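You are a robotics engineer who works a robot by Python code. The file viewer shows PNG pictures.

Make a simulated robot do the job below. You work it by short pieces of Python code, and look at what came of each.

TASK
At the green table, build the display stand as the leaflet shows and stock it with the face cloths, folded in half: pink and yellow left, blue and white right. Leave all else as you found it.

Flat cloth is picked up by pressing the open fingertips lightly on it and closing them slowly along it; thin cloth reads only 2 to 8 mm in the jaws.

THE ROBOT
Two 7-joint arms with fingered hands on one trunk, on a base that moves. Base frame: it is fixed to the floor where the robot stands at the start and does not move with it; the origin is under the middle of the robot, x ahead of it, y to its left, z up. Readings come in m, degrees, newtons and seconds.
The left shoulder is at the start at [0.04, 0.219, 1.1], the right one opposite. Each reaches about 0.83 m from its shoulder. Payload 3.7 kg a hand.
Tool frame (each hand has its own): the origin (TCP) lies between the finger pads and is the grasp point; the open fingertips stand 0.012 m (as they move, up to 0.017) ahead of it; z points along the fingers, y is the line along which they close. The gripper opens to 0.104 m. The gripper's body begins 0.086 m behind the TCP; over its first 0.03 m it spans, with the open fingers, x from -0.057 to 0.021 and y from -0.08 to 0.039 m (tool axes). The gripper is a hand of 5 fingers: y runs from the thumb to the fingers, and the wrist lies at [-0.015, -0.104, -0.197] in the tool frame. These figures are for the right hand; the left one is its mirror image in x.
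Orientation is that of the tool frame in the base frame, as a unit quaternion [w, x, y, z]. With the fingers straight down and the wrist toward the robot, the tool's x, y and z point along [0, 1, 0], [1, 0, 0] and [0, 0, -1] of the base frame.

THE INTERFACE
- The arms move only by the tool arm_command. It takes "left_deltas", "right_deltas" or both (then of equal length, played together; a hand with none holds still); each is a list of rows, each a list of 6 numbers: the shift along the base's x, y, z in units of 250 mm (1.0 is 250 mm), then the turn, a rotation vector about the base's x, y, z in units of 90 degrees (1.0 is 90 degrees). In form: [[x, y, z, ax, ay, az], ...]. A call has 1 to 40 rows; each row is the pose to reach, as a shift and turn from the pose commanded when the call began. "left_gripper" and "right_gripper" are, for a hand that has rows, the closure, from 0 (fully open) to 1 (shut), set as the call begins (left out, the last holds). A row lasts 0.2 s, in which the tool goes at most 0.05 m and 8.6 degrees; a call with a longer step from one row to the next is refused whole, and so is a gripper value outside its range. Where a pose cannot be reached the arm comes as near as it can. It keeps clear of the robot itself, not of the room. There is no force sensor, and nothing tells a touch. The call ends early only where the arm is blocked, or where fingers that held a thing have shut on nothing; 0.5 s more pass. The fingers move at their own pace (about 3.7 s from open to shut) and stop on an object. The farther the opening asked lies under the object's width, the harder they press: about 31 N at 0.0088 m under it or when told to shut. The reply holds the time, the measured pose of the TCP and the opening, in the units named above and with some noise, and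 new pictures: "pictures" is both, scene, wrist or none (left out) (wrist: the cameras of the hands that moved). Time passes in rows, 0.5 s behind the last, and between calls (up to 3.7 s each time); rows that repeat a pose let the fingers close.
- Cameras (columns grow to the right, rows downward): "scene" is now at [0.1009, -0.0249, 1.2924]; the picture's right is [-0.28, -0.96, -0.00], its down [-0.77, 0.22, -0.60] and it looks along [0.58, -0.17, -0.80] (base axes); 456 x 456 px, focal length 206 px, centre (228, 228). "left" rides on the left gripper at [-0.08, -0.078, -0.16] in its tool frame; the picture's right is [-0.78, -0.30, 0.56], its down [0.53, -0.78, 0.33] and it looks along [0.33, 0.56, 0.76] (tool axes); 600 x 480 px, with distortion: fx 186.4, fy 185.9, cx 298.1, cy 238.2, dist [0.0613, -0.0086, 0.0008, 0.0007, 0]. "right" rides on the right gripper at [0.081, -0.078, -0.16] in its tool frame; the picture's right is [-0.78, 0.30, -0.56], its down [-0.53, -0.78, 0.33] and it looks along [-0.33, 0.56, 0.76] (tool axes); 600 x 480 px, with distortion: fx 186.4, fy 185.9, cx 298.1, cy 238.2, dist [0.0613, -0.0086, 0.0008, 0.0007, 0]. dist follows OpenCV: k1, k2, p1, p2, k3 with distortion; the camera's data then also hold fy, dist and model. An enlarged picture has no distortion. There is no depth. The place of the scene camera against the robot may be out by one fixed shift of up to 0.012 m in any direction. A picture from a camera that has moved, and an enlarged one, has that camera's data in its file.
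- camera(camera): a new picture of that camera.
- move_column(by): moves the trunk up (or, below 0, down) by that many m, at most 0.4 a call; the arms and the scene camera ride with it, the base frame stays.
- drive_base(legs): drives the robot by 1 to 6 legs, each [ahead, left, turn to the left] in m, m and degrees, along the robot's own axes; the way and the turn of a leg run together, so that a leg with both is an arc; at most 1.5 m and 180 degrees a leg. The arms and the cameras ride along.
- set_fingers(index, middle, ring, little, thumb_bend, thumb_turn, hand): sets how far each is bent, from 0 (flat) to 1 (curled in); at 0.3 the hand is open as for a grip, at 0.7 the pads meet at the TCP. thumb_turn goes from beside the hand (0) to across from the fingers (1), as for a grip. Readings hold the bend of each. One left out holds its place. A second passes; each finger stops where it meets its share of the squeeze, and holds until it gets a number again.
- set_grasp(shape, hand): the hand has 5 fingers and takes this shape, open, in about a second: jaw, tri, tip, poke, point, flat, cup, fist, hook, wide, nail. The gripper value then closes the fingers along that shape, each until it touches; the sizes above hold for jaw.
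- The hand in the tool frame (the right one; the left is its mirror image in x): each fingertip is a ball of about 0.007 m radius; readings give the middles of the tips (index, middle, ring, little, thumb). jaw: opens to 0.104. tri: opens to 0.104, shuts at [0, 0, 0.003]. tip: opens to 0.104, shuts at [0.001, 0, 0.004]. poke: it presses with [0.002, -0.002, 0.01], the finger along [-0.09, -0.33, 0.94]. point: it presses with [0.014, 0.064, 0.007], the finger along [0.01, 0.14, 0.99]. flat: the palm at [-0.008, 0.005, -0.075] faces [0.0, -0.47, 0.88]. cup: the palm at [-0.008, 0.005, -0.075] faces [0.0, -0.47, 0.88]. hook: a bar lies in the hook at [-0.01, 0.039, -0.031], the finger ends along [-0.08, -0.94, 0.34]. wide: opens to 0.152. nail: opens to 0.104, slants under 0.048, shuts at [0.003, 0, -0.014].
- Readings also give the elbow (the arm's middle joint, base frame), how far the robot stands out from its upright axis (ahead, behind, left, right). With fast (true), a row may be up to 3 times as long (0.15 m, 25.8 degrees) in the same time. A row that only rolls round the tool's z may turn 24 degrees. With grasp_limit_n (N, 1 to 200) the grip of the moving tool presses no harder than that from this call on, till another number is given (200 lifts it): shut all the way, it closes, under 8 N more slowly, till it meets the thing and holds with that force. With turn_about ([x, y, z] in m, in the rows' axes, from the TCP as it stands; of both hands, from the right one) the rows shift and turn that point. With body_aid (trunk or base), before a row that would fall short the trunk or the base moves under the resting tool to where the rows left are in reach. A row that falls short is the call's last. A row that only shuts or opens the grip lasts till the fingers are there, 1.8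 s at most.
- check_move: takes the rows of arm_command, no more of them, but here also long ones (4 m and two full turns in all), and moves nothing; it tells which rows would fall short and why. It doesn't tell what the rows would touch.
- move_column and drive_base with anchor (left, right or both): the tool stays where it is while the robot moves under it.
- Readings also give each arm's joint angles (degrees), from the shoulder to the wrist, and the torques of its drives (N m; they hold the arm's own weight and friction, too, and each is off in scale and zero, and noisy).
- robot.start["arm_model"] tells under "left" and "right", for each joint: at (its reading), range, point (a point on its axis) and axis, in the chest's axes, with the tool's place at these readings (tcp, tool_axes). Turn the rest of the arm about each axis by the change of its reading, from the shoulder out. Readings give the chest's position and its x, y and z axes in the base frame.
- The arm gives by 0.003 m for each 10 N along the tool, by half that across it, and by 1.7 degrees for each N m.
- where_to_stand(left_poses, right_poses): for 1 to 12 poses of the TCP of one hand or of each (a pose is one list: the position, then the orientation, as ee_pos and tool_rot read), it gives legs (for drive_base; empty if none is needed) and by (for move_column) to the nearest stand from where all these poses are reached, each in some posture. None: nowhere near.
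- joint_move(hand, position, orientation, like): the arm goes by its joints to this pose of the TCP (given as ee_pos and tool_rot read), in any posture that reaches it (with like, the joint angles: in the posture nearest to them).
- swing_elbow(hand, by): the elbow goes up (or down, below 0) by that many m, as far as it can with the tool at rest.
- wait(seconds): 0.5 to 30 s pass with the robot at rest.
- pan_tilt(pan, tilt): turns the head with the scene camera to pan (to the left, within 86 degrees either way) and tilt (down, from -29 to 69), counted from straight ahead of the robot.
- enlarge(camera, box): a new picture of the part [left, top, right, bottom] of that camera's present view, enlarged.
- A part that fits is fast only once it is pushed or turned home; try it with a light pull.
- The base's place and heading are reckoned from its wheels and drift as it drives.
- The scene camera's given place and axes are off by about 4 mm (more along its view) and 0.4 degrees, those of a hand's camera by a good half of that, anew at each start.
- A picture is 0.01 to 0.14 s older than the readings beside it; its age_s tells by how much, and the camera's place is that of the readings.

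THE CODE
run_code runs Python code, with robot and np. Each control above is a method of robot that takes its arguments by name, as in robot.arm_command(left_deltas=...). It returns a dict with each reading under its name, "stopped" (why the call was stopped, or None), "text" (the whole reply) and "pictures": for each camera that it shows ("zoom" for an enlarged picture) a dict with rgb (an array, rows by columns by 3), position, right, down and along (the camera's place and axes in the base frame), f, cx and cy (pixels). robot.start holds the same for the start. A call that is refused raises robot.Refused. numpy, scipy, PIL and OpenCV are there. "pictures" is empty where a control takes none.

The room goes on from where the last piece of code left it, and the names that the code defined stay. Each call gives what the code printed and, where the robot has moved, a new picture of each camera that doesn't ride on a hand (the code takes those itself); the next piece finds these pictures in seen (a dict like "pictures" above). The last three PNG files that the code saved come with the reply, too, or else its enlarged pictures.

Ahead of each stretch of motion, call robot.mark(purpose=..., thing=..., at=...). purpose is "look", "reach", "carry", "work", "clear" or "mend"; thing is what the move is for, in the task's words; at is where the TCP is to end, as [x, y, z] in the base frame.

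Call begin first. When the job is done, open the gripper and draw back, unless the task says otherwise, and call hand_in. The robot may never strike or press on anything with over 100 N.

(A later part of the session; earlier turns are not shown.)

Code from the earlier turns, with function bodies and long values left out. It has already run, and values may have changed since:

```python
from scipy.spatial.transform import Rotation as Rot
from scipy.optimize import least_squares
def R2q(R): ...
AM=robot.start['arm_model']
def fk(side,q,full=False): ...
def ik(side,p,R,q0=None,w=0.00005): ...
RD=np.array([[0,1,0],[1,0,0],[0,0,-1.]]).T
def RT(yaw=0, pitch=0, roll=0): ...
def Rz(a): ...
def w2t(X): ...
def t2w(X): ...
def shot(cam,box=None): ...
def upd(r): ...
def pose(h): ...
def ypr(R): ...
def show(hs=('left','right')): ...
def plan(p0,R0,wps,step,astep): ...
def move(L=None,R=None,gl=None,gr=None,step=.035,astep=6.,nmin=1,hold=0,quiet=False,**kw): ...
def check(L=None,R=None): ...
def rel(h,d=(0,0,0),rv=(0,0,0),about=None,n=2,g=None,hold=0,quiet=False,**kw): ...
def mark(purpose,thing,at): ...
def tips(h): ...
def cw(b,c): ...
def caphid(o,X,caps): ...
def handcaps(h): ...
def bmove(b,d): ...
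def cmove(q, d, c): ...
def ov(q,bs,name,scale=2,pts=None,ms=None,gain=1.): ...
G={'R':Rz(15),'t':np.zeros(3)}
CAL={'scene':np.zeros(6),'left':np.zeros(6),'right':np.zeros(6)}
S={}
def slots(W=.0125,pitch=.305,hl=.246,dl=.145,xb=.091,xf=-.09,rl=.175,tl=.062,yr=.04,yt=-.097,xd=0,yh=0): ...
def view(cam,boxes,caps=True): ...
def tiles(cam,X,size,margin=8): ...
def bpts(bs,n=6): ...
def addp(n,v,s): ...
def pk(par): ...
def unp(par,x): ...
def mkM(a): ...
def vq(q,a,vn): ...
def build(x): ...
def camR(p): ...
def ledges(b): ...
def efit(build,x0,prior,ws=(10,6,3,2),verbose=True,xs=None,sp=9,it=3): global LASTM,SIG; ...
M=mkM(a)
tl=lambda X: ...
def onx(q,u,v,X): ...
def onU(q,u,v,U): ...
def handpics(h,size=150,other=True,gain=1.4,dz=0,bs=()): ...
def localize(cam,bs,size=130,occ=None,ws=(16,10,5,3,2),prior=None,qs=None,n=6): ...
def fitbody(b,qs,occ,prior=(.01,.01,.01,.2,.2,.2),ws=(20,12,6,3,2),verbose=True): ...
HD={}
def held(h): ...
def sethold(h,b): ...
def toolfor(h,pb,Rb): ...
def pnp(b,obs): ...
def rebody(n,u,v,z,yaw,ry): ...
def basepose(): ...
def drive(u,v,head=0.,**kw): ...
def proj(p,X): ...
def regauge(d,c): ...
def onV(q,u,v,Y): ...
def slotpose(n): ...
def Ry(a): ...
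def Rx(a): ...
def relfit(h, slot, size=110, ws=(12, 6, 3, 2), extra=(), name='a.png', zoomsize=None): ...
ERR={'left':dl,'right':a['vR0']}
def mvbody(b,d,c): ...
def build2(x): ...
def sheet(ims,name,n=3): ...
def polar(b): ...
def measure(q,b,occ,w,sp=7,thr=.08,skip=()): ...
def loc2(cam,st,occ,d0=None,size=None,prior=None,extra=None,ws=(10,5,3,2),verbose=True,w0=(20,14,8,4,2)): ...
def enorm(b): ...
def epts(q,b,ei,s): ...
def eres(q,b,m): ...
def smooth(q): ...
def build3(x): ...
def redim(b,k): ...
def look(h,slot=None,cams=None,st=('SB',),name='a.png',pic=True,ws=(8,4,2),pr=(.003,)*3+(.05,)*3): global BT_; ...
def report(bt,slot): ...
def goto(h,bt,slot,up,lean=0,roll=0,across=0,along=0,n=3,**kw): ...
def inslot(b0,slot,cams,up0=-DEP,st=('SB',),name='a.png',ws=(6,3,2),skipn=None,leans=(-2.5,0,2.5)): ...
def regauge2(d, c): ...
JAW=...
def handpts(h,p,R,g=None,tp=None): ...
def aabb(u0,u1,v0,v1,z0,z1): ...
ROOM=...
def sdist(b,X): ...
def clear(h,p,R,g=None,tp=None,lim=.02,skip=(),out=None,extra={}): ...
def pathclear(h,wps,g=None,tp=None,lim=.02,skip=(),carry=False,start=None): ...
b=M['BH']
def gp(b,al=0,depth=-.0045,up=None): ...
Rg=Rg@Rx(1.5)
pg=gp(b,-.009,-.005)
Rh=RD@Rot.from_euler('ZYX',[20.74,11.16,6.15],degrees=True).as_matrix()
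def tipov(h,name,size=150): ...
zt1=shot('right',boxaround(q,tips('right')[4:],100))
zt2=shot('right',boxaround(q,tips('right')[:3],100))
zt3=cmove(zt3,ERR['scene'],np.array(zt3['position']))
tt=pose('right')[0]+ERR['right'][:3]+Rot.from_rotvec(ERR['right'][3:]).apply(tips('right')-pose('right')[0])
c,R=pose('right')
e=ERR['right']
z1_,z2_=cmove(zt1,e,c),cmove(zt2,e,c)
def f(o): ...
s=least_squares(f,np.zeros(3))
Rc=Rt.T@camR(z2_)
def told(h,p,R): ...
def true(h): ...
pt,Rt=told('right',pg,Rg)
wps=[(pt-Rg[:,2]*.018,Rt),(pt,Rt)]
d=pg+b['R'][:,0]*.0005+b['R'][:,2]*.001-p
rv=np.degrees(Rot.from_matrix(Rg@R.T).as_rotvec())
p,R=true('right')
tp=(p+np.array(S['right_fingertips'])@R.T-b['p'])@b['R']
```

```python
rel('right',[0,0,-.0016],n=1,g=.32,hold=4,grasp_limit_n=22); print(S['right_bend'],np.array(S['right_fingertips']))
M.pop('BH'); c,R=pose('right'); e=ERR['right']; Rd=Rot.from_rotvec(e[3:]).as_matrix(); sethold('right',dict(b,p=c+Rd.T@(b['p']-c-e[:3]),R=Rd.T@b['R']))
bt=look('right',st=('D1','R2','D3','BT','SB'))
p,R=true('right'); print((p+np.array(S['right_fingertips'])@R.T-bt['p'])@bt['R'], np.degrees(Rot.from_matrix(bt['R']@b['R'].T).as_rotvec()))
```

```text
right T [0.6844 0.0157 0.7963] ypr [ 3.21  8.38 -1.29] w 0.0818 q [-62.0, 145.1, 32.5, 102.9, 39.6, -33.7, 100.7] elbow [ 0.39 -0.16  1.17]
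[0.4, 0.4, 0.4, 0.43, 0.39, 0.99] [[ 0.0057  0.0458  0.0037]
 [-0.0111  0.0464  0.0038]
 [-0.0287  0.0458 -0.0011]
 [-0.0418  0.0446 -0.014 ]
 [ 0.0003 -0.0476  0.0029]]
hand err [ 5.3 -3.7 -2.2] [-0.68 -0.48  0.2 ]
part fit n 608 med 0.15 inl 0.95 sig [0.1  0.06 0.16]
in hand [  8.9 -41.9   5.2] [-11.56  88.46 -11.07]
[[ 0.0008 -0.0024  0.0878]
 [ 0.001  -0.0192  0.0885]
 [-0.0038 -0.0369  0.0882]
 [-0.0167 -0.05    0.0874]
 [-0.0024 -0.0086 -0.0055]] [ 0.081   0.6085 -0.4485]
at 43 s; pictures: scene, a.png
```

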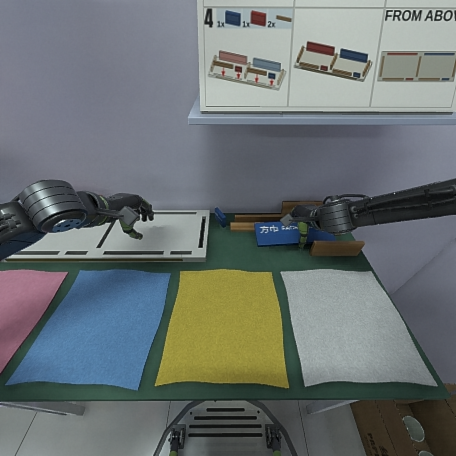

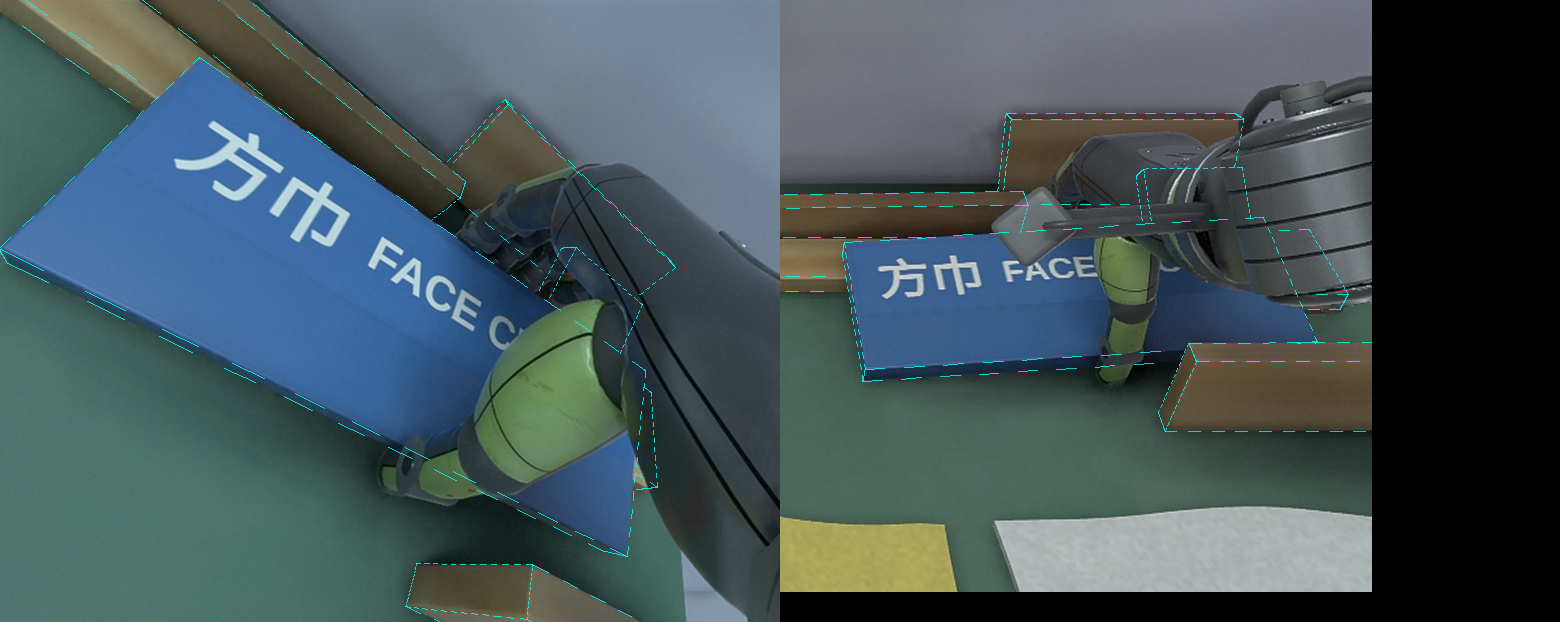

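```python
CAL['left'][2]=-.005
p,R=pose('right')
wps=[(p+[-.002,0,.03],R),(p+[-.008,0,.075],R),(p+[-.06,0,.10],R),([.52,-.02,.91],RT(0,15))]
pathclear('right',wps,tp=S['right_fingertips'],carry=True,lim=.03); check(R=wps)
mark('carry','blue header',[.52,-.02,.91])
move(R=wps,step=.025); print(S['right_bend'])
def chestT(): return w2t(S['chest position']),G['R']@np.array(S['chest axes']).T
def ikT(h,p,R,q0=None,w=.00005):
    c,Rc=chestT(); return ik(h,Rc.T@(np.array(p)-c),Rc.T@R,q0,w)
def fkT(h,q):
    c,Rc=chestT(); p,R,pts,_=fk(h,q,True); return c+Rc@p,Rc@R,pts@Rc.T+c
HL=dict(p=np.array([.0039-.0012,.0127-.002,.0649-.0027]),R=Rh)   # how the left hand held the red header
for al,yaw,c in[(50,0,[.52,.36,.85]),(50,15,[.52,.34,.85]),(60,15,[.54,.34,.86]),(60,25,[.52,.33,.87]),(45,15,[.50,.30,.85])]:
    Rb=Rz(yaw)@Ry(90-al); pr_,Rr=toolfor('right',c,Rb); Rl=Rb@HL['R'].T; pl=np.array(c)+Rb[:,1]*.045-Rl@HL['p']
    qr,er=ikT('right',pr_,Rr); ql,el=ikT('left',pl,Rl,np.array(S['left_joint angles']))
    print(al,yaw,'R',qr.round(0),round(er,3),fkT('right',qr)[2][[3,5]].round(2).tolist(),'L',ql.round(0),round(el,3),fkT('left',ql)[2][[3,5]].round(2).tolist(),clear('left',pl,Rl,.6,lim=.04),clear('right',pr_,Rr,.2,lim=.05))
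ov(shot('scene',[200,150,400,350]),[],'a.png')
```

```text
clearance mm {'D1': (14.0, 'th', 0.0), 'D2': (5.9, 'f1', 0.0), 'R1': (25.1, 'f0', 0.0), 'R2': (12.8, 'f0', 0.0), 'table': (4.7, 'th', 0.0), 'part-D1': (24.6, '', 0.16), 'part-D2': (3.7, '', 0.0), 'part-R1': (1.3, '', 0.0), 'part-R2': (18.6, '', 0.0), 'part-RT': (15.0, '', 0.0), 'part-table': (1.8, '', 0.0)}
right hand would fall short: row 8 (row 8: joint 4 at its end (1 is at the shoulder); short by 0.004 m and 0.0 degrees; the last pose is in reach with the trunk moved by -0.05 m; with body_aid the robot looks for a place from which the rows are in reach)
right fingertips at the last pose, as now bent (base frame): [[0.54, -0.161, 0.917], [0.536, -0.177, 0.917], [0.53, -0.193, 0.921], [0.521, -0.205, 0.934], [0.451, -0.142, 0.893]]
right T [ 0.5248 -0.02    0.908 ] ypr [ 0.08 15.36 -0.12] w 0.0829 q [-28.1, 112.6, 24.3, 143.9, 40.6, -56.9, 89.5] elbow [ 0.22 -0.27  1.16]
[0.39, 0.39, 0.4, 0.43, 0.37, 0.99]
50 0 R [  46.   -4.  -83.  110.  -41. -103.   69.] 0.0 [[0.38, 0.06, 0.84], [0.33, 0.33, 0.94]] L [ 74.  48. -57. 104.  89. -96.  40.] 0.0 [[0.37, 0.68, 1.01], [0.55, 0.48, 1.12]] {} {}
50 15 R [ 35.   6. -72. 121. -38. -80.  58.] 0.0 [[0.33, 0.01, 0.8], [0.34, 0.27, 0.94]] L [ 74.  50. -58. 112.  85. -95.  61.] 0.0 [[0.36, 0.69, 1.01], [0.52, 0.47, 1.12]] {} {}
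60 15 R [ 32.   8. -72. 118. -49. -71.  63.] 0.0 [[0.32, -0.01, 0.8], [0.35, 0.26, 0.91]] L [ 76.  50. -58. 118.  78. -93.  63.] 0.0 [[0.36, 0.69, 1.02], [0.49, 0.45, 1.13]] {} {}
60 25 R [ 21.  10. -60. 126. -40. -54.  49.] 0.0 [[0.27, -0.02, 0.77], [0.35, 0.22, 0.92]] L [ 78.  50. -58. 126.  78. -99.  80.] 0.0 [[0.37, 0.69, 1.03], [0.45, 0.43, 1.14]] {} {}
45 15 R [ 33.  11. -69. 130. -31. -85.  53.] 0.0 [[0.32, -0.02, 0.8], [0.33, 0.23, 0.95]] L [ 75.  44. -59. 112.  88. -96.  67.] 0.0 [[0.38, 0.67, 1.01], [0.52, 0.43, 1.12]] {} {}
at 46 s; pictures: scene, a.png
```

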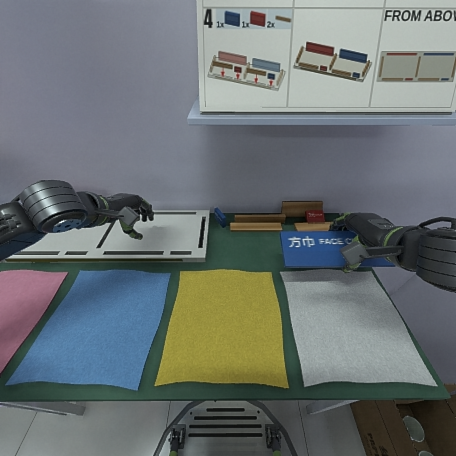

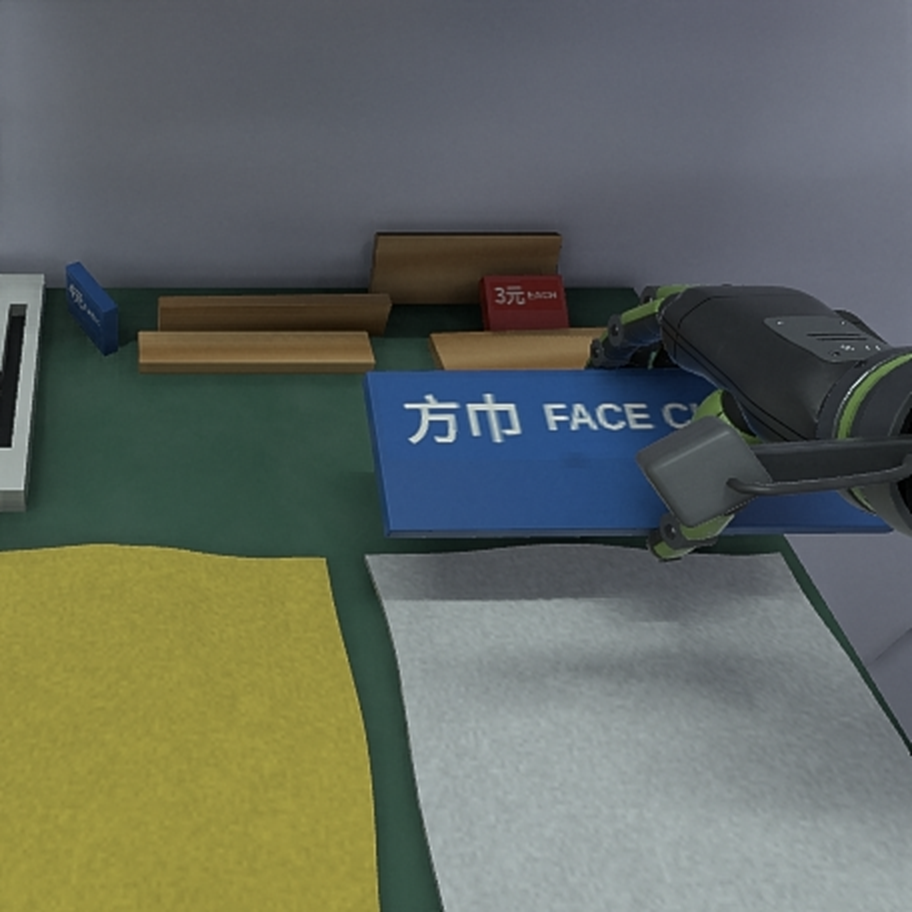

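```python
qs=view('right',tiles('right',bpts([held('right')],10),130)); bb=fitbody(held('right'),qs,[],prior=(.003,)*3+(.05,)*3,ws=(10,5,2)); sethold('right',bb)
p,R=pose('right'); print((tips('right')-bb['p'])@bb['R'])
def ike(h,p,R,ez,q0=None):
    m=AM[h]; lo,hi=np.array(m['range']).T; q0=np.array([55,30,-60,90,20,-70,50.]) if q0 is None else np.array(q0,float)
    def f(q):
        a_,b_,pts=fkT(h,q); return np.r_[a_-p,.2*Rot.from_matrix(b_@R.T).as_rotvec(),.05*(pts[3,2]-ez),1e-6*(q-q0)]
    s=least_squares(f,np.clip(q0,lo+3,hi-3),bounds=(lo+2,hi-2)); return s.x,np.linalg.norm(s.fun[:6])
al,yaw,c=45,10,[.53,.31,.86]
Rb=Rz(yaw)@Ry(90-al); pr_,Rr=toolfor('right',c,Rb); Rl=Rb@HL['R'].T; pl=np.array(c)+Rb[:,1]*.045-Rl@HL['p']
for ez in(.92,.97,1.02):
    qr,er=ike('right',pr_,Rr,ez); print(ez,qr.round(0),round(er,4))
    q0=np.array(S['right_joint angles'])
    for s_ in np.linspace(0,1,7):
        a_,b_,pts=fkT('right',q0+(qr-q0)*s_); print('   ',a_.round(2),ypr(b_).round(0),'elbow',pts[3].round(2),'wrist',pts[5].round(2),clear('right',a_,b_,.2,lim=.05))
print(clear('left',pl,Rl,.6,lim=.06),ikT('left',pl,Rl,np.array(S['left_joint angles'])))
```

```text
edge fit: n 249 median px 0.13 inl 0.89
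body p [ 0.4866 -0.0114  0.8913] yaw,pitch(top to wall+),roll [-2.63 72.97 -2.42] sig mm [0.18 0.13 0.22] [0.16 0.27 0.09]
[[ 0.0021 -0.0022  0.0874]
 [ 0.0008 -0.019   0.0887]
 [-0.0038 -0.0345  0.0887]
 [-0.0168 -0.0503  0.0865]
 [-0.0028 -0.0096 -0.0061]]
0.92 [  63.   12.  -89.  124.  -16. -100.   81.] 0.0
    [ 0.52 -0.02  0.91] [ 0. 15. -0.] elbow [ 0.22 -0.27  1.17] wrist [ 0.37 -0.03  1.07] {}
    [ 0.53 -0.1   0.89] [-17.  19.   4.] elbow [ 0.17 -0.3   1.09] wrist [ 0.37 -0.08  1.04] {}
    [ 0.54 -0.12  0.84] [-28.  18.  10.] elbow [ 0.17 -0.29  1.  ] wrist [ 0.38 -0.09  0.99] {'D1': (30.9, 'f0'), 'table': (46.3, 'th')}
    [ 0.56 -0.05  0.8 ] [-28.  16.  14.] elbow [ 0.21 -0.26  0.92] wrist [ 0.4  -0.03  0.96] {'D1': (-4.2, 'f0'), 'table': (7.4, 'th')}
    [0.59 0.06 0.8 ] [-21.  18.  15.] elbow [ 0.29 -0.2   0.87] wrist [0.41 0.06 0.94] {'D1': (6.3, 'f3'), 'table': (2.4, 'th')}
    [0.59 0.19 0.84] [-9. 28. 12.] elbow [ 0.37 -0.12  0.87] wrist [0.4  0.16 0.96] {'table': (32.1, 'th')}
    [0.56 0.31 0.89] [10. 43.  0.] elbow [ 0.43 -0.03  0.92] wrist [0.35 0.25 0.96] {}
0.97 [  74.   11.  -97.  124.   -9. -102.   92.] 0.0
    [ 0.52 -0.02  0.91] [ 0. 15. -0.] elbow [ 0.22 -0.27  1.17] wrist [ 0.37 -0.03  1.07] {}
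    [ 0.53 -0.1   0.89] [-20.  18.   6.] elbow [ 0.17 -0.3   1.09] wrist [ 0.37 -0.08  1.04] {}
    [ 0.54 -0.11  0.84] [-31.  15.  13.] elbow [ 0.17 -0.29  1.  ] wrist [ 0.38 -0.08  1.  ] {'D1': (29.8, 'f0'), 'table': (47.3, 'th')}
    [ 0.56 -0.04  0.81] [-31.  12.  18.] elbow [ 0.22 -0.26  0.92] wrist [ 0.4  -0.03  0.96] {'D1': (-5.3, 'f0'), 'table': (13.1, 'th')}
    [0.59 0.08 0.81] [-23.  15.  19.] elbow [ 0.31 -0.19  0.89] wrist [0.42 0.07 0.96] {'D1': (26.2, 'f3'), 'table': (13.6, 'th')}
    [0.58 0.21 0.85] [-10.  26.  15.] elbow [ 0.39 -0.11  0.91] wrist [0.4  0.17 0.97] {'table': (41.8, 'th')}
    [0.56 0.31 0.89] [10. 43.  0.] elbow [ 0.45 -0.02  0.97] wrist [0.35 0.25 0.96] {}
1.02 [  84.    9. -105.  124.   -2. -103.  103.] 0.0
    [ 0.52 -0.02  0.91] [ 0. 15. -0.] elbow [ 0.22 -0.27  1.17] wrist [ 0.37 -0.03  1.07] {}
    [ 0.53 -0.1   0.89] [-22.  17.   8.] elbow [ 0.17 -0.3   1.09] wrist [ 0.37 -0.08  1.04] {}
    [ 0.54 -0.1   0.84] [-33.  12.  17.] elbow [ 0.18 -0.29  0.99] wrist [ 0.38 -0.08  1.  ] {'D1': (28.0, 'f0'), 'table': (48.5, 'th')}
    [ 0.56 -0.01  0.81] [-33.   8.  23.] elbow [ 0.24 -0.25  0.92] wrist [ 0.41 -0.02  0.97] {'D1': (-6.2, 'f0'), 'table': (19.9, 'th')}
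    [0.58 0.11 0.82] [-24.  12.  23.] elbow [ 0.33 -0.19  0.9 ] wrist [0.42 0.08 0.97] {'table': (25.6, 'th')}
    [0.58 0.23 0.85] [-10.  24.  18.] elbow [ 0.41 -0.11  0.94] wrist [0.4  0.18 0.98] {}
    [0.56 0.31 0.89] [10. 43.  0.] elbow [ 0.46 -0.01  1.02] wrist [0.35 0.25 0.96] {}
{'shelf': (26.6, 'cam')} (array([ 76.2711,  40.9146, -58.1028, 101.3731,  88.0274, -98.065 ,  55.0527]), np.float64(5.549975333418795e-05))
at 46 s; pictures: 744_zoom.png, 745_zoom.png, 746_zoom.png
```

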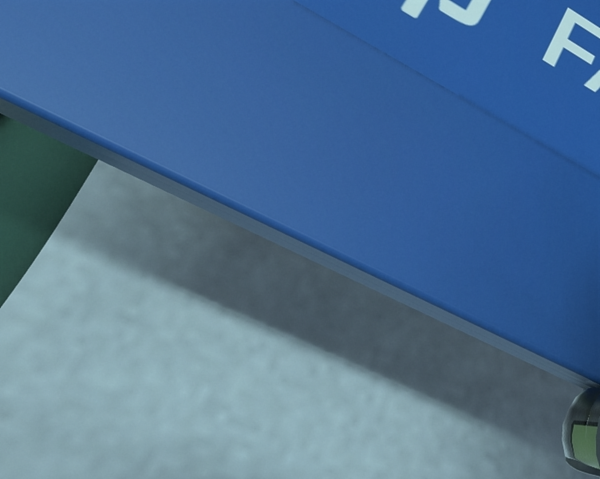

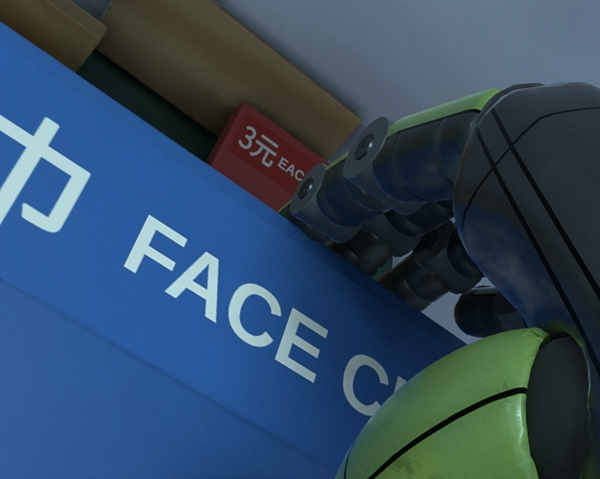

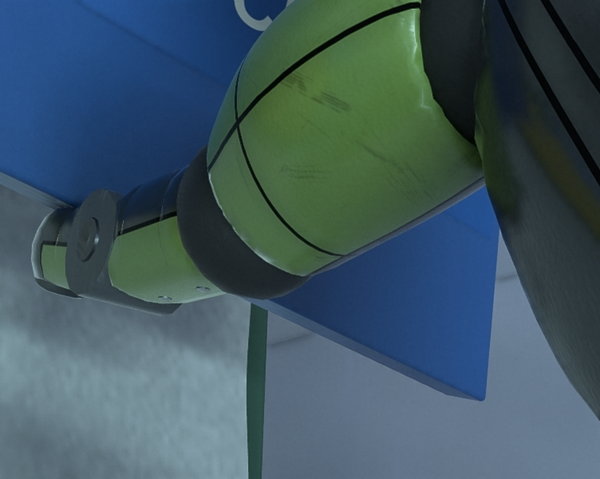

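```python
q0=np.array(S['right_joint angles'])
for pt_,pi_,ez in[([.53,.0,.94],20,1.03),([.53,.05,.95],25,1.04),([.54,.1,.96],30,1.05),([.52,.15,.97],30,1.05),([.55,.0,.94],25,1.05),([.53,-.02,.93],20,1.0)]:
    qr,er=ike('right',np.array(pt_),RT(0,pi_),ez,[50,60,-50,130,20,-70,70]); tr=[fkT('right',q0+(qr-q0)*s_) for s_ in np.linspace(0,1,15)]
    zb_=min((bpts([dict(HD['right'],p=a_+b_@HD['right']['p'],R=b_@HD['right']['R'])],2)[:,2]).min() for a_,b_,_ in tr)
    print(pt_,ez,qr.round(0),round(er,4),'min z',round(min(t_[0][2] for t_ in tr),3),'part min z',round(zb_,3),'max u',round(max(t_[0][0] for t_ in tr),3),'min v',round(min(t_[0][1] for t_ in tr),3),'max yaw',round(min(ypr(t_[1])[0] for t_ in tr)))
```

```text
[0.53, 0.0, 0.94] 1.03 [ 70.  72. -58. 142.  46. -80.  67.] 0.0124 min z 0.909 part min z 0.885 max u 0.539 min v -0.094 max yaw -15
[0.53, 0.05, 0.95] 1.04 [ 82.  59. -70. 142.  41. -90.  76.] 0.0245 min z 0.909 part min z 0.872 max u 0.548 min v -0.094 max yaw -21
[0.54, 0.1, 0.96] 1.05 [  87.   46.  -79.  142.   31. -100.   86.] 0.019 min z 0.902 part min z 0.852 max u 0.554 min v -0.096 max yaw -26
[0.52, 0.15, 0.97] 1.05 [  90.   32.  -80.  142.   33. -113.   93.] 0.0148 min z 0.892 part min z 0.837 max u 0.542 min v -0.094 max yaw -30
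[0.55, 0.0, 0.94] 1.05 [ 83.  74. -77. 142.  37. -73.  74.] 0.0085 min z 0.909 part min z 0.882 max u 0.557 min v -0.096 max yaw -16
[0.53, -0.02, 0.93] 1.0 [ 46.  73. -35. 142.  45. -78.  61.] 0.0104 min z 0.909 part min z 0.885 max u 0.537 min v -0.09 max yaw -11
at 46 s; pictures: none, as the robot has not moved
```

```python
def jpath(h,q1,g,carry=True,lim=.06):
    q0=np.array(S[h+'_joint angles']); res={}; ez=9
    for s_ in np.linspace(0,1,25):
        a_,b_,pts=fkT(h,q0+(q1-q0)*s_); cur=clear(h,a_,b_,g,lim=lim); ez=min(ez,pts[3,2])
        if carry:
            X=bpts([dict(HD[h],p=a_+b_@HD[h]['p'],R=b_@HD[h]['R'])],12)
            for n,b in {**M,**ROOM}.items():
                if sdist(b,X).min()<lim: cur['part-'+n]=(float(round(sdist(b,X).min()*1e3,1)),'')
        for n,v in cur.items():
            if n not in res or v[0]<res[n][0]: res[n]=v
    return res,round(ez,2)
for pt_,pi_,ez in[([.56,.20,.95],25,1.02),([.57,.22,.96],30,1.04),([.57,.15,.95],25,1.03),([.58,.10,.95],22,1.03)]:
    qr,er=ike('right',np.array(pt_),RT(0,pi_),ez,[50,60,-50,130,20,-70,70]); print(pt_,qr.round(0),round(er,4),jpath('right',qr,.2), min(fkT('right',q0+(qr-q0)*s_)[0][2] for s_ in np.linspace(0,1,15)).round(3))
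```

```text
[0.56, 0.2, 0.95] [  81.   24.  -76.  132.   26. -110.   86.] 0.0 ({'D1': (36.8, 'f1'), 'part-D1': (35.1, ''), 'part-table': (43.6, '')}, np.float64(0.93)) 0.869
[0.57, 0.22, 0.96] [  86.   21.  -82.  129.   23. -109.   90.] 0.0 ({'D1': (34.5, 'f1'), 'part-table': (39.3, ''), 'part-D1': (27.6, '')}, np.float64(0.93)) 0.868
[0.57, 0.15, 0.95] [  83.   36.  -77.  135.   29. -102.   84.] 0.0 ({'D1': (56.0, 'f1'), 'part-D1': (49.2, '')}, np.float64(0.96)) 0.885
[0.58, 0.1, 0.95] [ 81.  47. -72. 135.  35. -94.  78.] 0.0 ({}, np.float64(0.98)) 0.899
at 46 s; pictures: none, as the robot has not moved
```

```python
pw=np.array([.58,.10,.95]); Rw=RT(0,22); qr,er=ike('right',pw,Rw,1.02,[50,60,-50,130,20,-70,70])
mark('carry','blue header',pw)
r=upd(robot.joint_move(hand='right',position=t2w(pw).tolist(),orientation=R2q(G['R'].T@Rw),like=qr.round(1).tolist())); show(['right']); print(S['right_bend'],S['t'])
al,yaw,c=45,10,[.52,.34,.86]
Rb=Rz(yaw)@Ry(90-al); pr_,Rr=toolfor('right',c,Rb); Rl=Rb@HL['R'].T; pl=np.array(c)+Rb[:,1]*.045-Rl@HL['p']
prel=pl+Rb[:,2]*.05
check(R=[(pr_,Rr)],L=[(prel,Rl)]); print(pr_,ypr(Rr),pl,prel,ypr(Rl)); show(['left']); print(clear('left',prel,Rl,.5,lim=.06))
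```

```text
Traceback (most recent call last):
  File "code63", line 4, in <module>
    r=upd(robot.joint_move(hand='right',position=t2w(pw).tolist(),orientation=R2q(G['R'].T@Rw),like=qr.round(1).tolist())); show(['right']); print(S['right_bend'],S['t'])
          ~~~~~~~~~~~~~~~~^^^^^^^^^^^^^^^^^^^^^^^^^^^^^^^^^^^^^^^^^^^^^^^^^^^^^^^^^^^^^^^^^^^^^^^^^^^^^^^^^^^^^^^^^^^^^^^
Refused: it found no way there; nothing moved
at 46 s; pictures: scene
```

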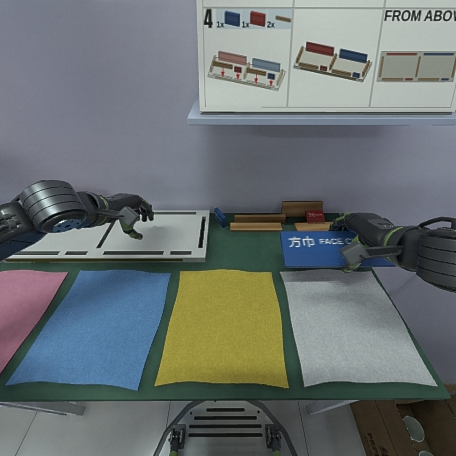

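```python
done=False
for pt_,yw,pi_,ez in[([.58,.05,.94],0,18,1.0),([.58,.0,.94],0,15,1.0),([.57,-.04,.93],-5,15,1.0),([.56,-.08,.93],-10,15,1.0),([.55,-.1,.93],-10,15,1.03),([.54,-.12,.94],-15,15,1.02)]:
    pw=np.array(pt_);Rw=RT(yw,pi_); qr,er=ike('right',pw,Rw,ez,[50,60,-50,130,20,-70,70]); res,ezm=jpath('right',qr,.2); print(pt_,qr.round(0),round(er,4),res,ezm)
    if er>.001 or any(v[0]<30 for v in res.values()): continue
    mark('carry','blue header',pw)
    try:
        r=upd(robot.joint_move(hand='right',position=t2w(pw).tolist(),orientation=R2q(G['R'].T@Rw),like=qr.round(1).tolist())); show(['right']); print(S['right_bend'],S['t']); done=True; break
    except robot.Refused as e: print('refused',e)
```

```text
[0.58, 0.05, 0.94] [ 69.  55. -58. 134.  39. -90.  67.] 0.0 {} 0.98
refused it found no way there; nothing moved
[0.58, 0.0, 0.94] [ 63.  63. -49. 132.  46. -85.  59.] 0.0 {} 0.99
refused it found no way there; nothing moved
[0.57, -0.04, 0.93] [ 55.  69. -43. 134.  45. -83.  60.] 0.0 {} 1.0
refused it found no way there; nothing moved
[0.56, -0.08, 0.93] [ 44.  73. -31. 134.  46. -83.  59.] 0.0 {} 1.0
refused it found no way there; nothing moved
[0.55, -0.1, 0.93] [ 42.  82. -31. 134.  49. -75.  61.] 0.0 {} 1.03
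right T [ 0.5501 -0.1006  0.93  ] ypr [-10.05  15.22  -0.2 ] w 0.0829 q [39.7, 81.0, -28.1, 135.0, 48.4, -76.3, 60.4] elbow [ 0.2  -0.29  1.02]
[0.39, 0.39, 0.4, 0.43, 0.37, 0.99] 49.0
at 49 s; pictures: scene
```

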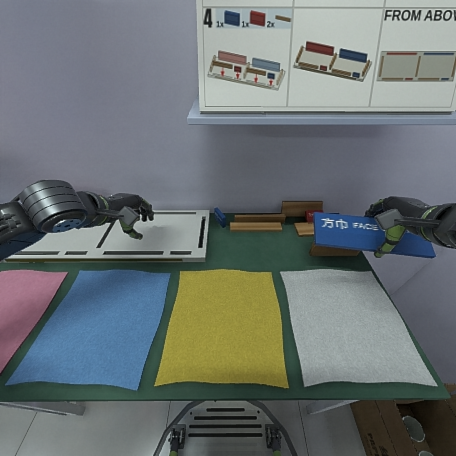

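```python
def both(L,R,gl,gr,lim=.03):
    fl=plan(*pose('left'),L,.035,6)[0] if L else None; fr=plan(*pose('right'),R,.035,6)[0] if R else None; best={}
    for s_ in np.linspace(0,1,40):
        st={}
        for h,f,g in(('left',fl,gl),('right',fr,gr)):
            p0,R0=pose(h); y=f(s_) if f else np.zeros(6); p=p0+y[:3]+ERR[h][:3]; Rm=Rot.from_rotvec(y[3:]).as_matrix()@R0
            st[h]=handpts(h,p,Rm,g,tp=S[h+'_fingertips'] if g is None else None)+((dict(HD[h],p=p+Rm@HD[h]['p'],R=Rm@HD[h]['R']) if h in HD else None),)
        D_=np.linalg.norm(st['left'][0][:,None]-st['right'][0][None],axis=2)-st['left'][1][:,None]-st['right'][1][None]; i,j=np.unravel_index(D_.argmin(),D_.shape)
        cur={'hands':(D_[i,j],st['left'][2][i]+'/'+st['right'][2][j])}
        for h,o in(('left','right'),('right','left')):
            if st[o][3] is not None: d=sdist(st[o][3],st[h][0])-st[h][1]; cur[h+'-part']=(d.min(),st[h][2][d.argmin()])
        for n,v in cur.items():
            if n not in best or v[0]<best[n][0]: best[n]=(v[0],v[1],round(float(s_),2))
    print({n:(round(float(v[0])*1e3,1),)+v[1:] for n,v in best.items()})
al,yaw,c=45,10,[.51,.35,.86]
Rb=Rz(yaw)@Ry(90-al); pr_,Rr=toolfor('right',c,Rb); Rl=Rb@HL['R'].T; pl=np.array(c)+Rb[:,1]*.047-Rl@HL['p']
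prel=pl+Rb[:,2]*.045+Rb[:,0]*.004
WL=[([.61,.46,.97],RT(-10,-5)),(prel,Rl)]; WR=[([.56,.1,.92],RT(0,25)),(pr_,Rr)]
check(R=WR,L=WL); print(pr_,ypr(Rr),pl,prel,ypr(Rl)); both(WL,WR,.5,None); pathclear('left',WL,.5,lim=.05); pathclear('right',WR,.2,carry=True,lim=.05)
```

```text
every row is in reach
left fingertips at the last pose, as now bent (base frame): [[0.674, 0.234, 0.926], [0.675, 0.252, 0.925], [0.68, 0.269, 0.925], [0.696, 0.281, 0.928], [0.631, 0.262, 0.955]]
right fingertips at the last pose, as now bent (base frame): [[0.647, 0.198, 0.92], [0.645, 0.181, 0.922], [0.641, 0.165, 0.925], [0.629, 0.151, 0.933], [0.576, 0.198, 0.858]]
[0.5371 0.3461 0.8926] [10.2683 43.3502  0.4871] [0.5253 0.4081 0.9174] [0.5595 0.4141 0.9464] [-12.5087 -29.6499 -17.9843]
{'hands': (38.6, 'f0/f0', 1.0), 'left-part': (12.4, 'f0', 1.0)}
clearance mm {}
clearance mm {}
at 49 s; pictures: scene
```

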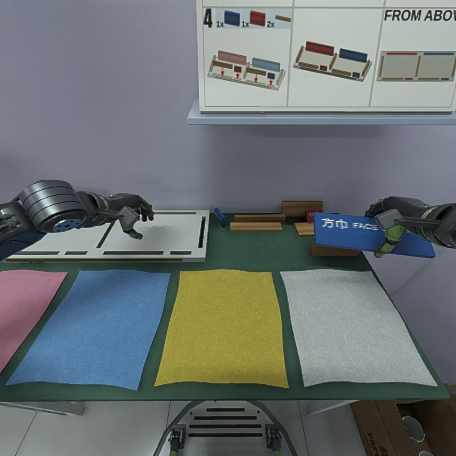

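```python
def simq(h,wps,n=30,q=None,start=None):
    p0,R0=start or pose(h); f,_=plan(p0,R0,wps,.035,6); q=np.array(S[h+'_joint angles'] if q is None else q,float); c,Rc=chestT(); ez=[]; qs=[]
    for s_ in np.linspace(0,1,n):
        y=f(s_); p=Rc.T@(p0+y[:3]-c); R=Rc.T@Rot.from_rotvec(y[3:]).as_matrix()@R0
        for _ in range(3):
            t_,Rt_,pts,ax=fk(h,q,True); J=np.r_[np.cross(ax,t_-pts).T,ax.T]; e=np.r_[p-t_,Rot.from_matrix(R@Rt_.T).as_rotvec()]
            q=q+np.degrees(J.T@np.linalg.solve(J@J.T+1e-5*np.eye(6),e))
        ez.append(c+Rc@pts[3]); qs.append(q)
    ez=np.array(ez); print(h,'end q',q.round(0),'elbow',ez[-1].round(2),'min elbow z',ez[:,2].min().round(2)); return q,ez
_,e1=simq('right',WR); simq('left',WL)
if e1[:,2].min()>.87:
    mark('carry','blue header',pr_)
    move(L=WL,R=WR,gl=.5,step=.035)
    handpics('right',260,dz=.02);
```

```text
right end q [  54.    3.  -84.  119.  -24. -101.   72.] elbow [0.41 0.02 0.88] min elbow z 0.88
left end q [  79.   45.  -56.   96.   91. -102.   48.] elbow [0.39 0.67 1.03] min elbow z 1.0
left T [0.5596 0.4155 0.9455] ypr [-12.62 -29.59 -17.98] w 0.0514 q [78.6, 44.9, -54.8, 96.8, 91.1, -102.2, 47.8] elbow [0.39 0.67 1.02]
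right T [0.5371 0.3461 0.8929] ypr [10.45 43.27  0.58] w 0.0832 q [55.5, 2.9, -84.8, 120.0, -23.3, -101.9, 73.1] elbow [0.41 0.02 0.88]
at 53 s; pictures: scene, a.png, b.png, c.png
```

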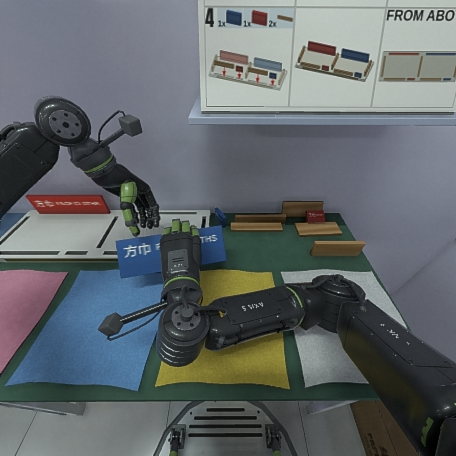

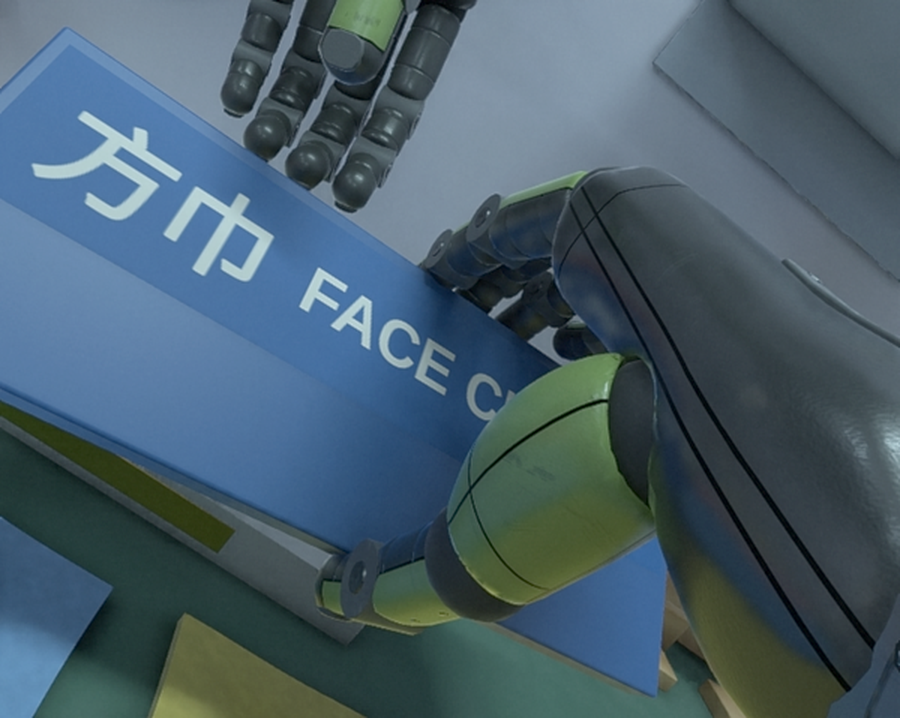

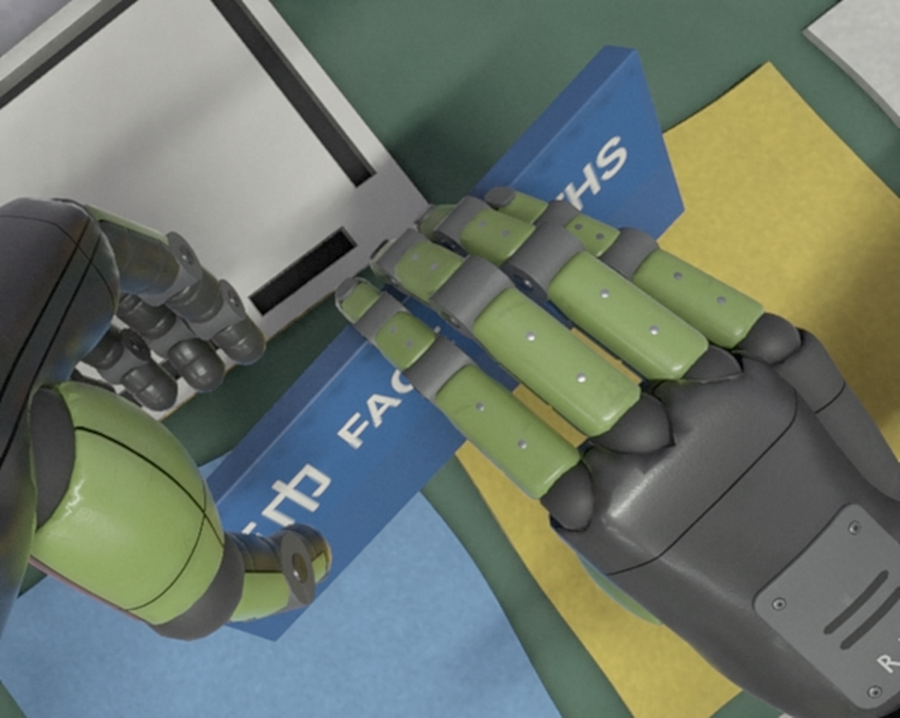

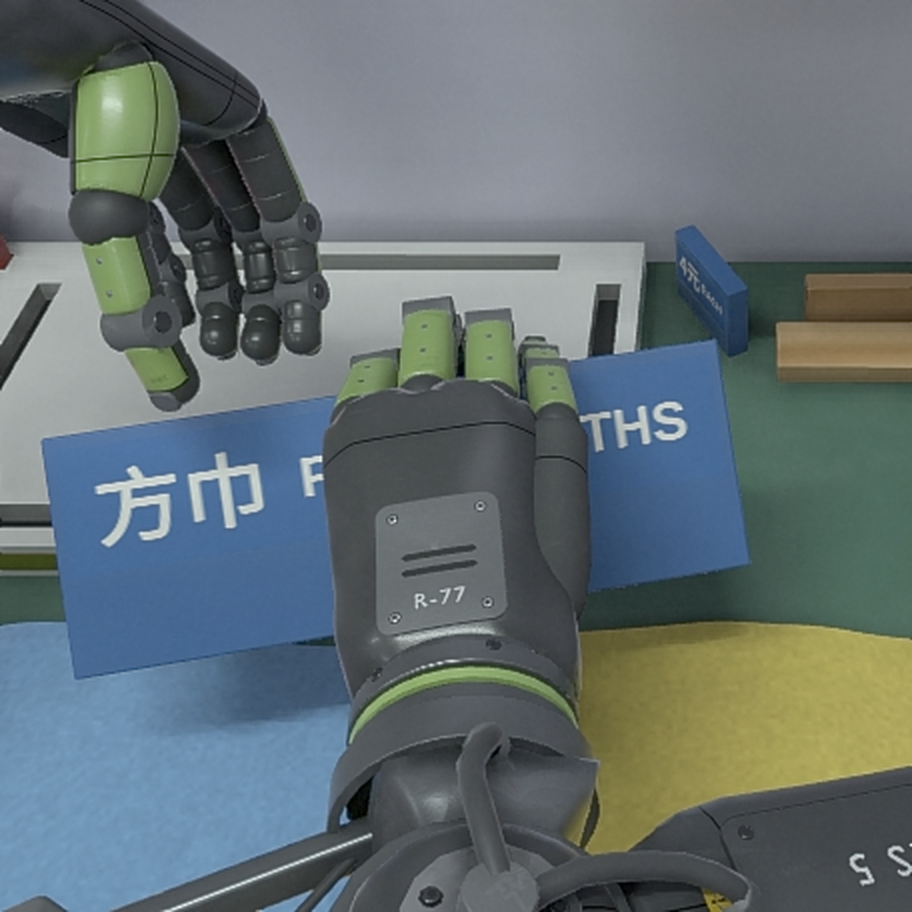

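```python
def handover_fit(giver,st=('SB',)):
    tk='left' if giver=='right' else 'right'
    # the part as each hand's camera sees it: gives the taker's error relative to the giver
    b0=mvbody(held(giver),ERR[giver],pose(giver)[0]); occ=list(M.values())
    dg,qg=loc2(giver,[M[n] for n in st],occ+[b0],extra=bpts([b0],8)); b0=mvbody(held(giver),dg,pose(giver)[0])
    dt,qt=loc2(tk,[M[n] for n in st],occ+[b0],extra=bpts([b0],8))
    _,qsn=loc2('scene',[M[n] for n in st],occ+[b0],extra=bpts([b0],8))
    b1=fitbody(b0,qg+qt+qsn,occ,prior=(.003,)*3+(.05,)*3,ws=(16,8,4,2)); return b1,qg,qt
b1,qg,qt=handover_fit('right',('SB','BT'))
def setholdT(h,bt):
    c=pose(h)[0]; d=ERR[h]; Rd=Rot.from_rotvec(d[3:]).as_matrix(); sethold(h,dict(bt,p=c+Rd.T@(bt['p']-c-d[:3]),R=Rd.T@bt['R']))
setholdT('right',b1); p,R=true('right'); print((p+np.array(S['right_fingertips'])@R.T-b1['p'])@b1['R'])
HL=dict(p=np.array([.0039-.0011,.0127-.0019,.0649-.0026]),R=Rh)
Rl=b1['R']@HL['R'].T; pl=b1['p']+b1['R'][:,1]*.038-b1['R'][:,2]*.003-Rl@HL['p']
print('tips on header',(pl+(JAW[0]*.62+JAW[1]*.38)*[-1,1,1]@Rl.T-b1['p'])@b1['R'])
ptl,Rtl=told('left',pl,Rl); WL=[(ptl+b1['R'][:,2]*.03+b1['R'][:,0]*.002,Rtl),(ptl,Rtl)]; both(WL,None,.38,None); check(L=WL)
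q=shot('left'); ov(cmove(q,ERR['left'],q['tool'][0]),list(M.values())+[b1],'a.png')
```

```text
edge fit: n 859 median px 0.16 inl 0.98
right true-told mm [-3.1  8.8 -6.3] deg [-0.88 -0.41  0.45] sig [0.36 0.4  0.25]
edge fit: n 945 median px 0.09 inl 0.95
left true-told mm [ 0.5  5.4 -3. ] deg [ 0.15  0.03 -0.15] sig [0.34 0.27 0.53]
edge fit: n 807 median px 0.1 inl 1.0
scene true-told mm [ 0.2 -2.2 -1.4] deg [-0.11 -0.07  0.01] sig [0.61 1.12 0.56]
edge fit: n 1123 median px 0.25 inl 0.94
body p [0.5073 0.3578 0.8542] yaw,pitch(top to wall+),roll [10.   45.57 -1.49] sig mm [0.02 0.03 0.03] [0.03 0.04 0.02]
[[ 0.0011 -0.0026  0.0871]
 [-0.0003 -0.0194  0.0882]
 [-0.0036 -0.037   0.088 ]
 [-0.0179 -0.0507  0.0856]
 [-0.0026 -0.0093 -0.0066]]
tips on header [[ 0.011   0.0264  0.0608]
 [ 0.018   0.0419  0.0596]
 [ 0.0229  0.0579  0.0633]
 [ 0.0246  0.0742  0.0786]
 [-0.0585  0.0583  0.044 ]]
{'hands': (15.5, 'f0/f0', 0.92), 'left-part': (-2.6, 'f0', 1.0)}
every row is in reach
left fingertips at the last pose, as now bent (base frame): [[0.631, 0.234, 0.894], [0.635, 0.25, 0.89], [0.643, 0.265, 0.888], [0.655, 0.279, 0.893], [0.581, 0.267, 0.927]]
at 53 s; pictures: scene, a.png
```

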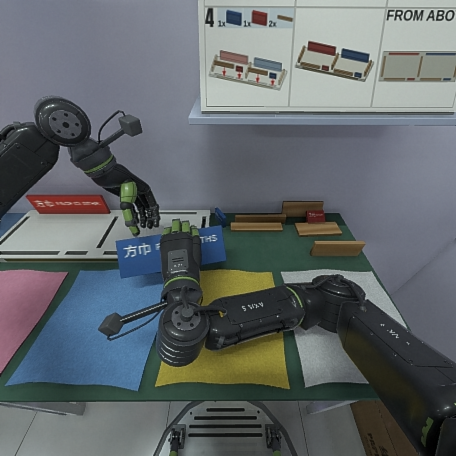

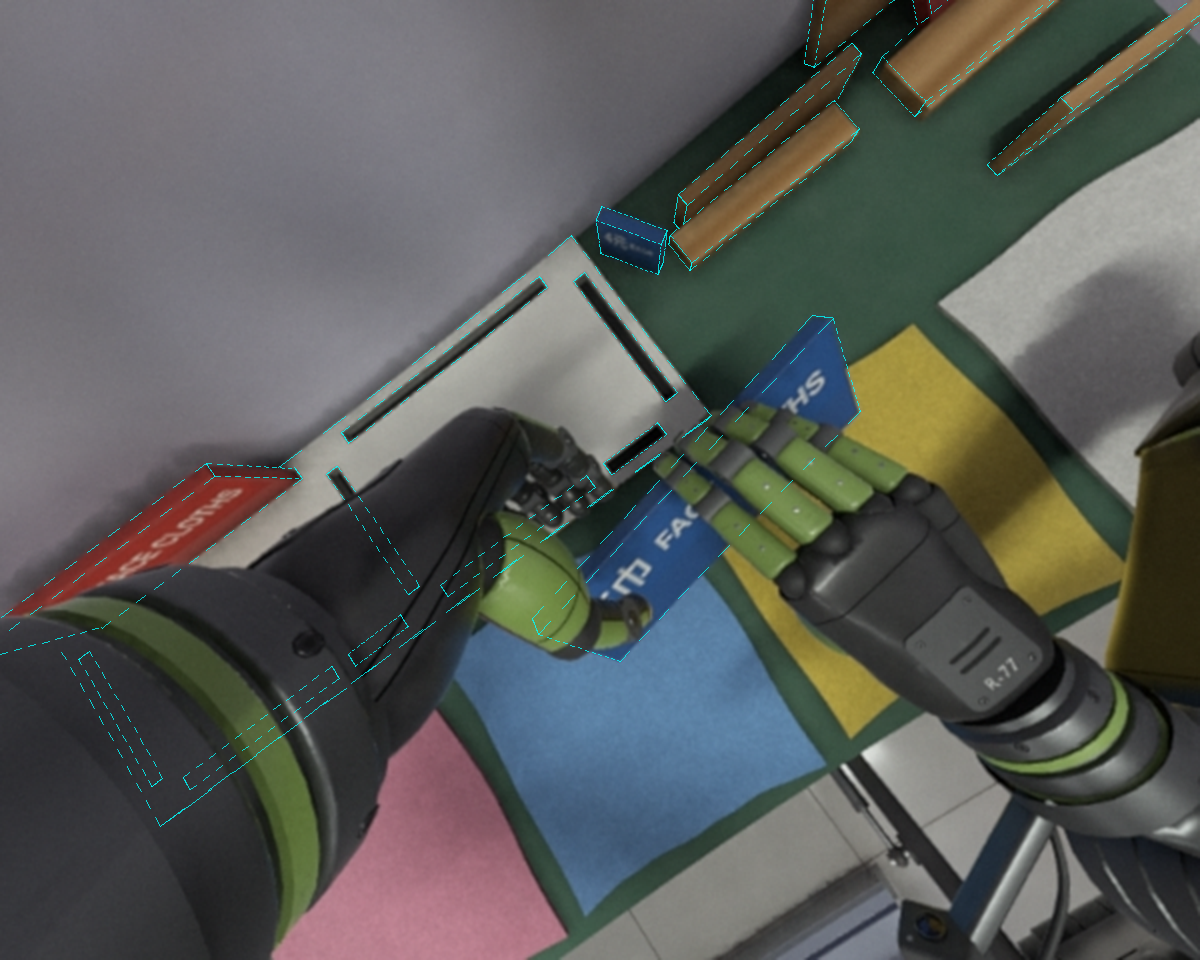

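```python
both(WL,None,.28,None)
mark('reach','blue header',ptl)
move(L=WL,gl=.28,step=.012)
b2,qg,qt=handover_fit('right',('SB','BT')); p,R=true('left'); print((p+np.array(S['left_fingertips'])@R.T-b2['p'])@b2['R'], (R.T@(b2['p']-p)*1e3).round(1),Rot.from_matrix(RD@R.T@b2['R']).as_euler('ZYX',degrees=True))
handpics('left',200);
```

```text
{'hands': (15.7, 'f0/f0', 0.95), 'left-part': (0.2, 'f0', 1.0)}
left T [0.5211 0.4024 0.9125] ypr [-12.02 -29.8  -19.32] w 0.0752 q [72.4, 49.2, -54.4, 108.3, 90.8, -97.5, 54.9] elbow [0.36 0.69 1.  ]
edge fit: n 1038 median px 0.15 inl 1.0
right true-told mm [-2.8  8.6 -6.5] deg [-0.87 -0.42  0.46] sig [0.4  0.37 0.27]
edge fit: n 879 median px 0.13 inl 0.99
left true-told mm [-0.1  5.4 -3.5] deg [ 0.06  0.12 -0.15] sig [0.2  0.21 0.54]
edge fit: n 846 median px 0.11 inl 1.0
scene true-told mm [ 0.1 -1.9 -1.2] deg [-0.13 -0.07 -0.02] sig [0.66 1.18 0.62]
edge fit: n 768 median px 0.25 inl 0.9
body p [0.5071 0.3574 0.8542] yaw,pitch(top to wall+),roll [11.38 45.66 -0.28] sig mm [0.03 0.03 0.04] [0.02 0.06 0.02]
[[ 0.0168  0.0243  0.0615]
 [ 0.0228  0.0405  0.0616]
 [ 0.0284  0.0571  0.0646]
 [ 0.031   0.0709  0.0762]
 [-0.0637  0.0621  0.0423]] [-33.   24.8  63.4] [21.6724 11.0206  6.4312]
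at 55 s; pictures: scene, a.png, b.png, c.png
```

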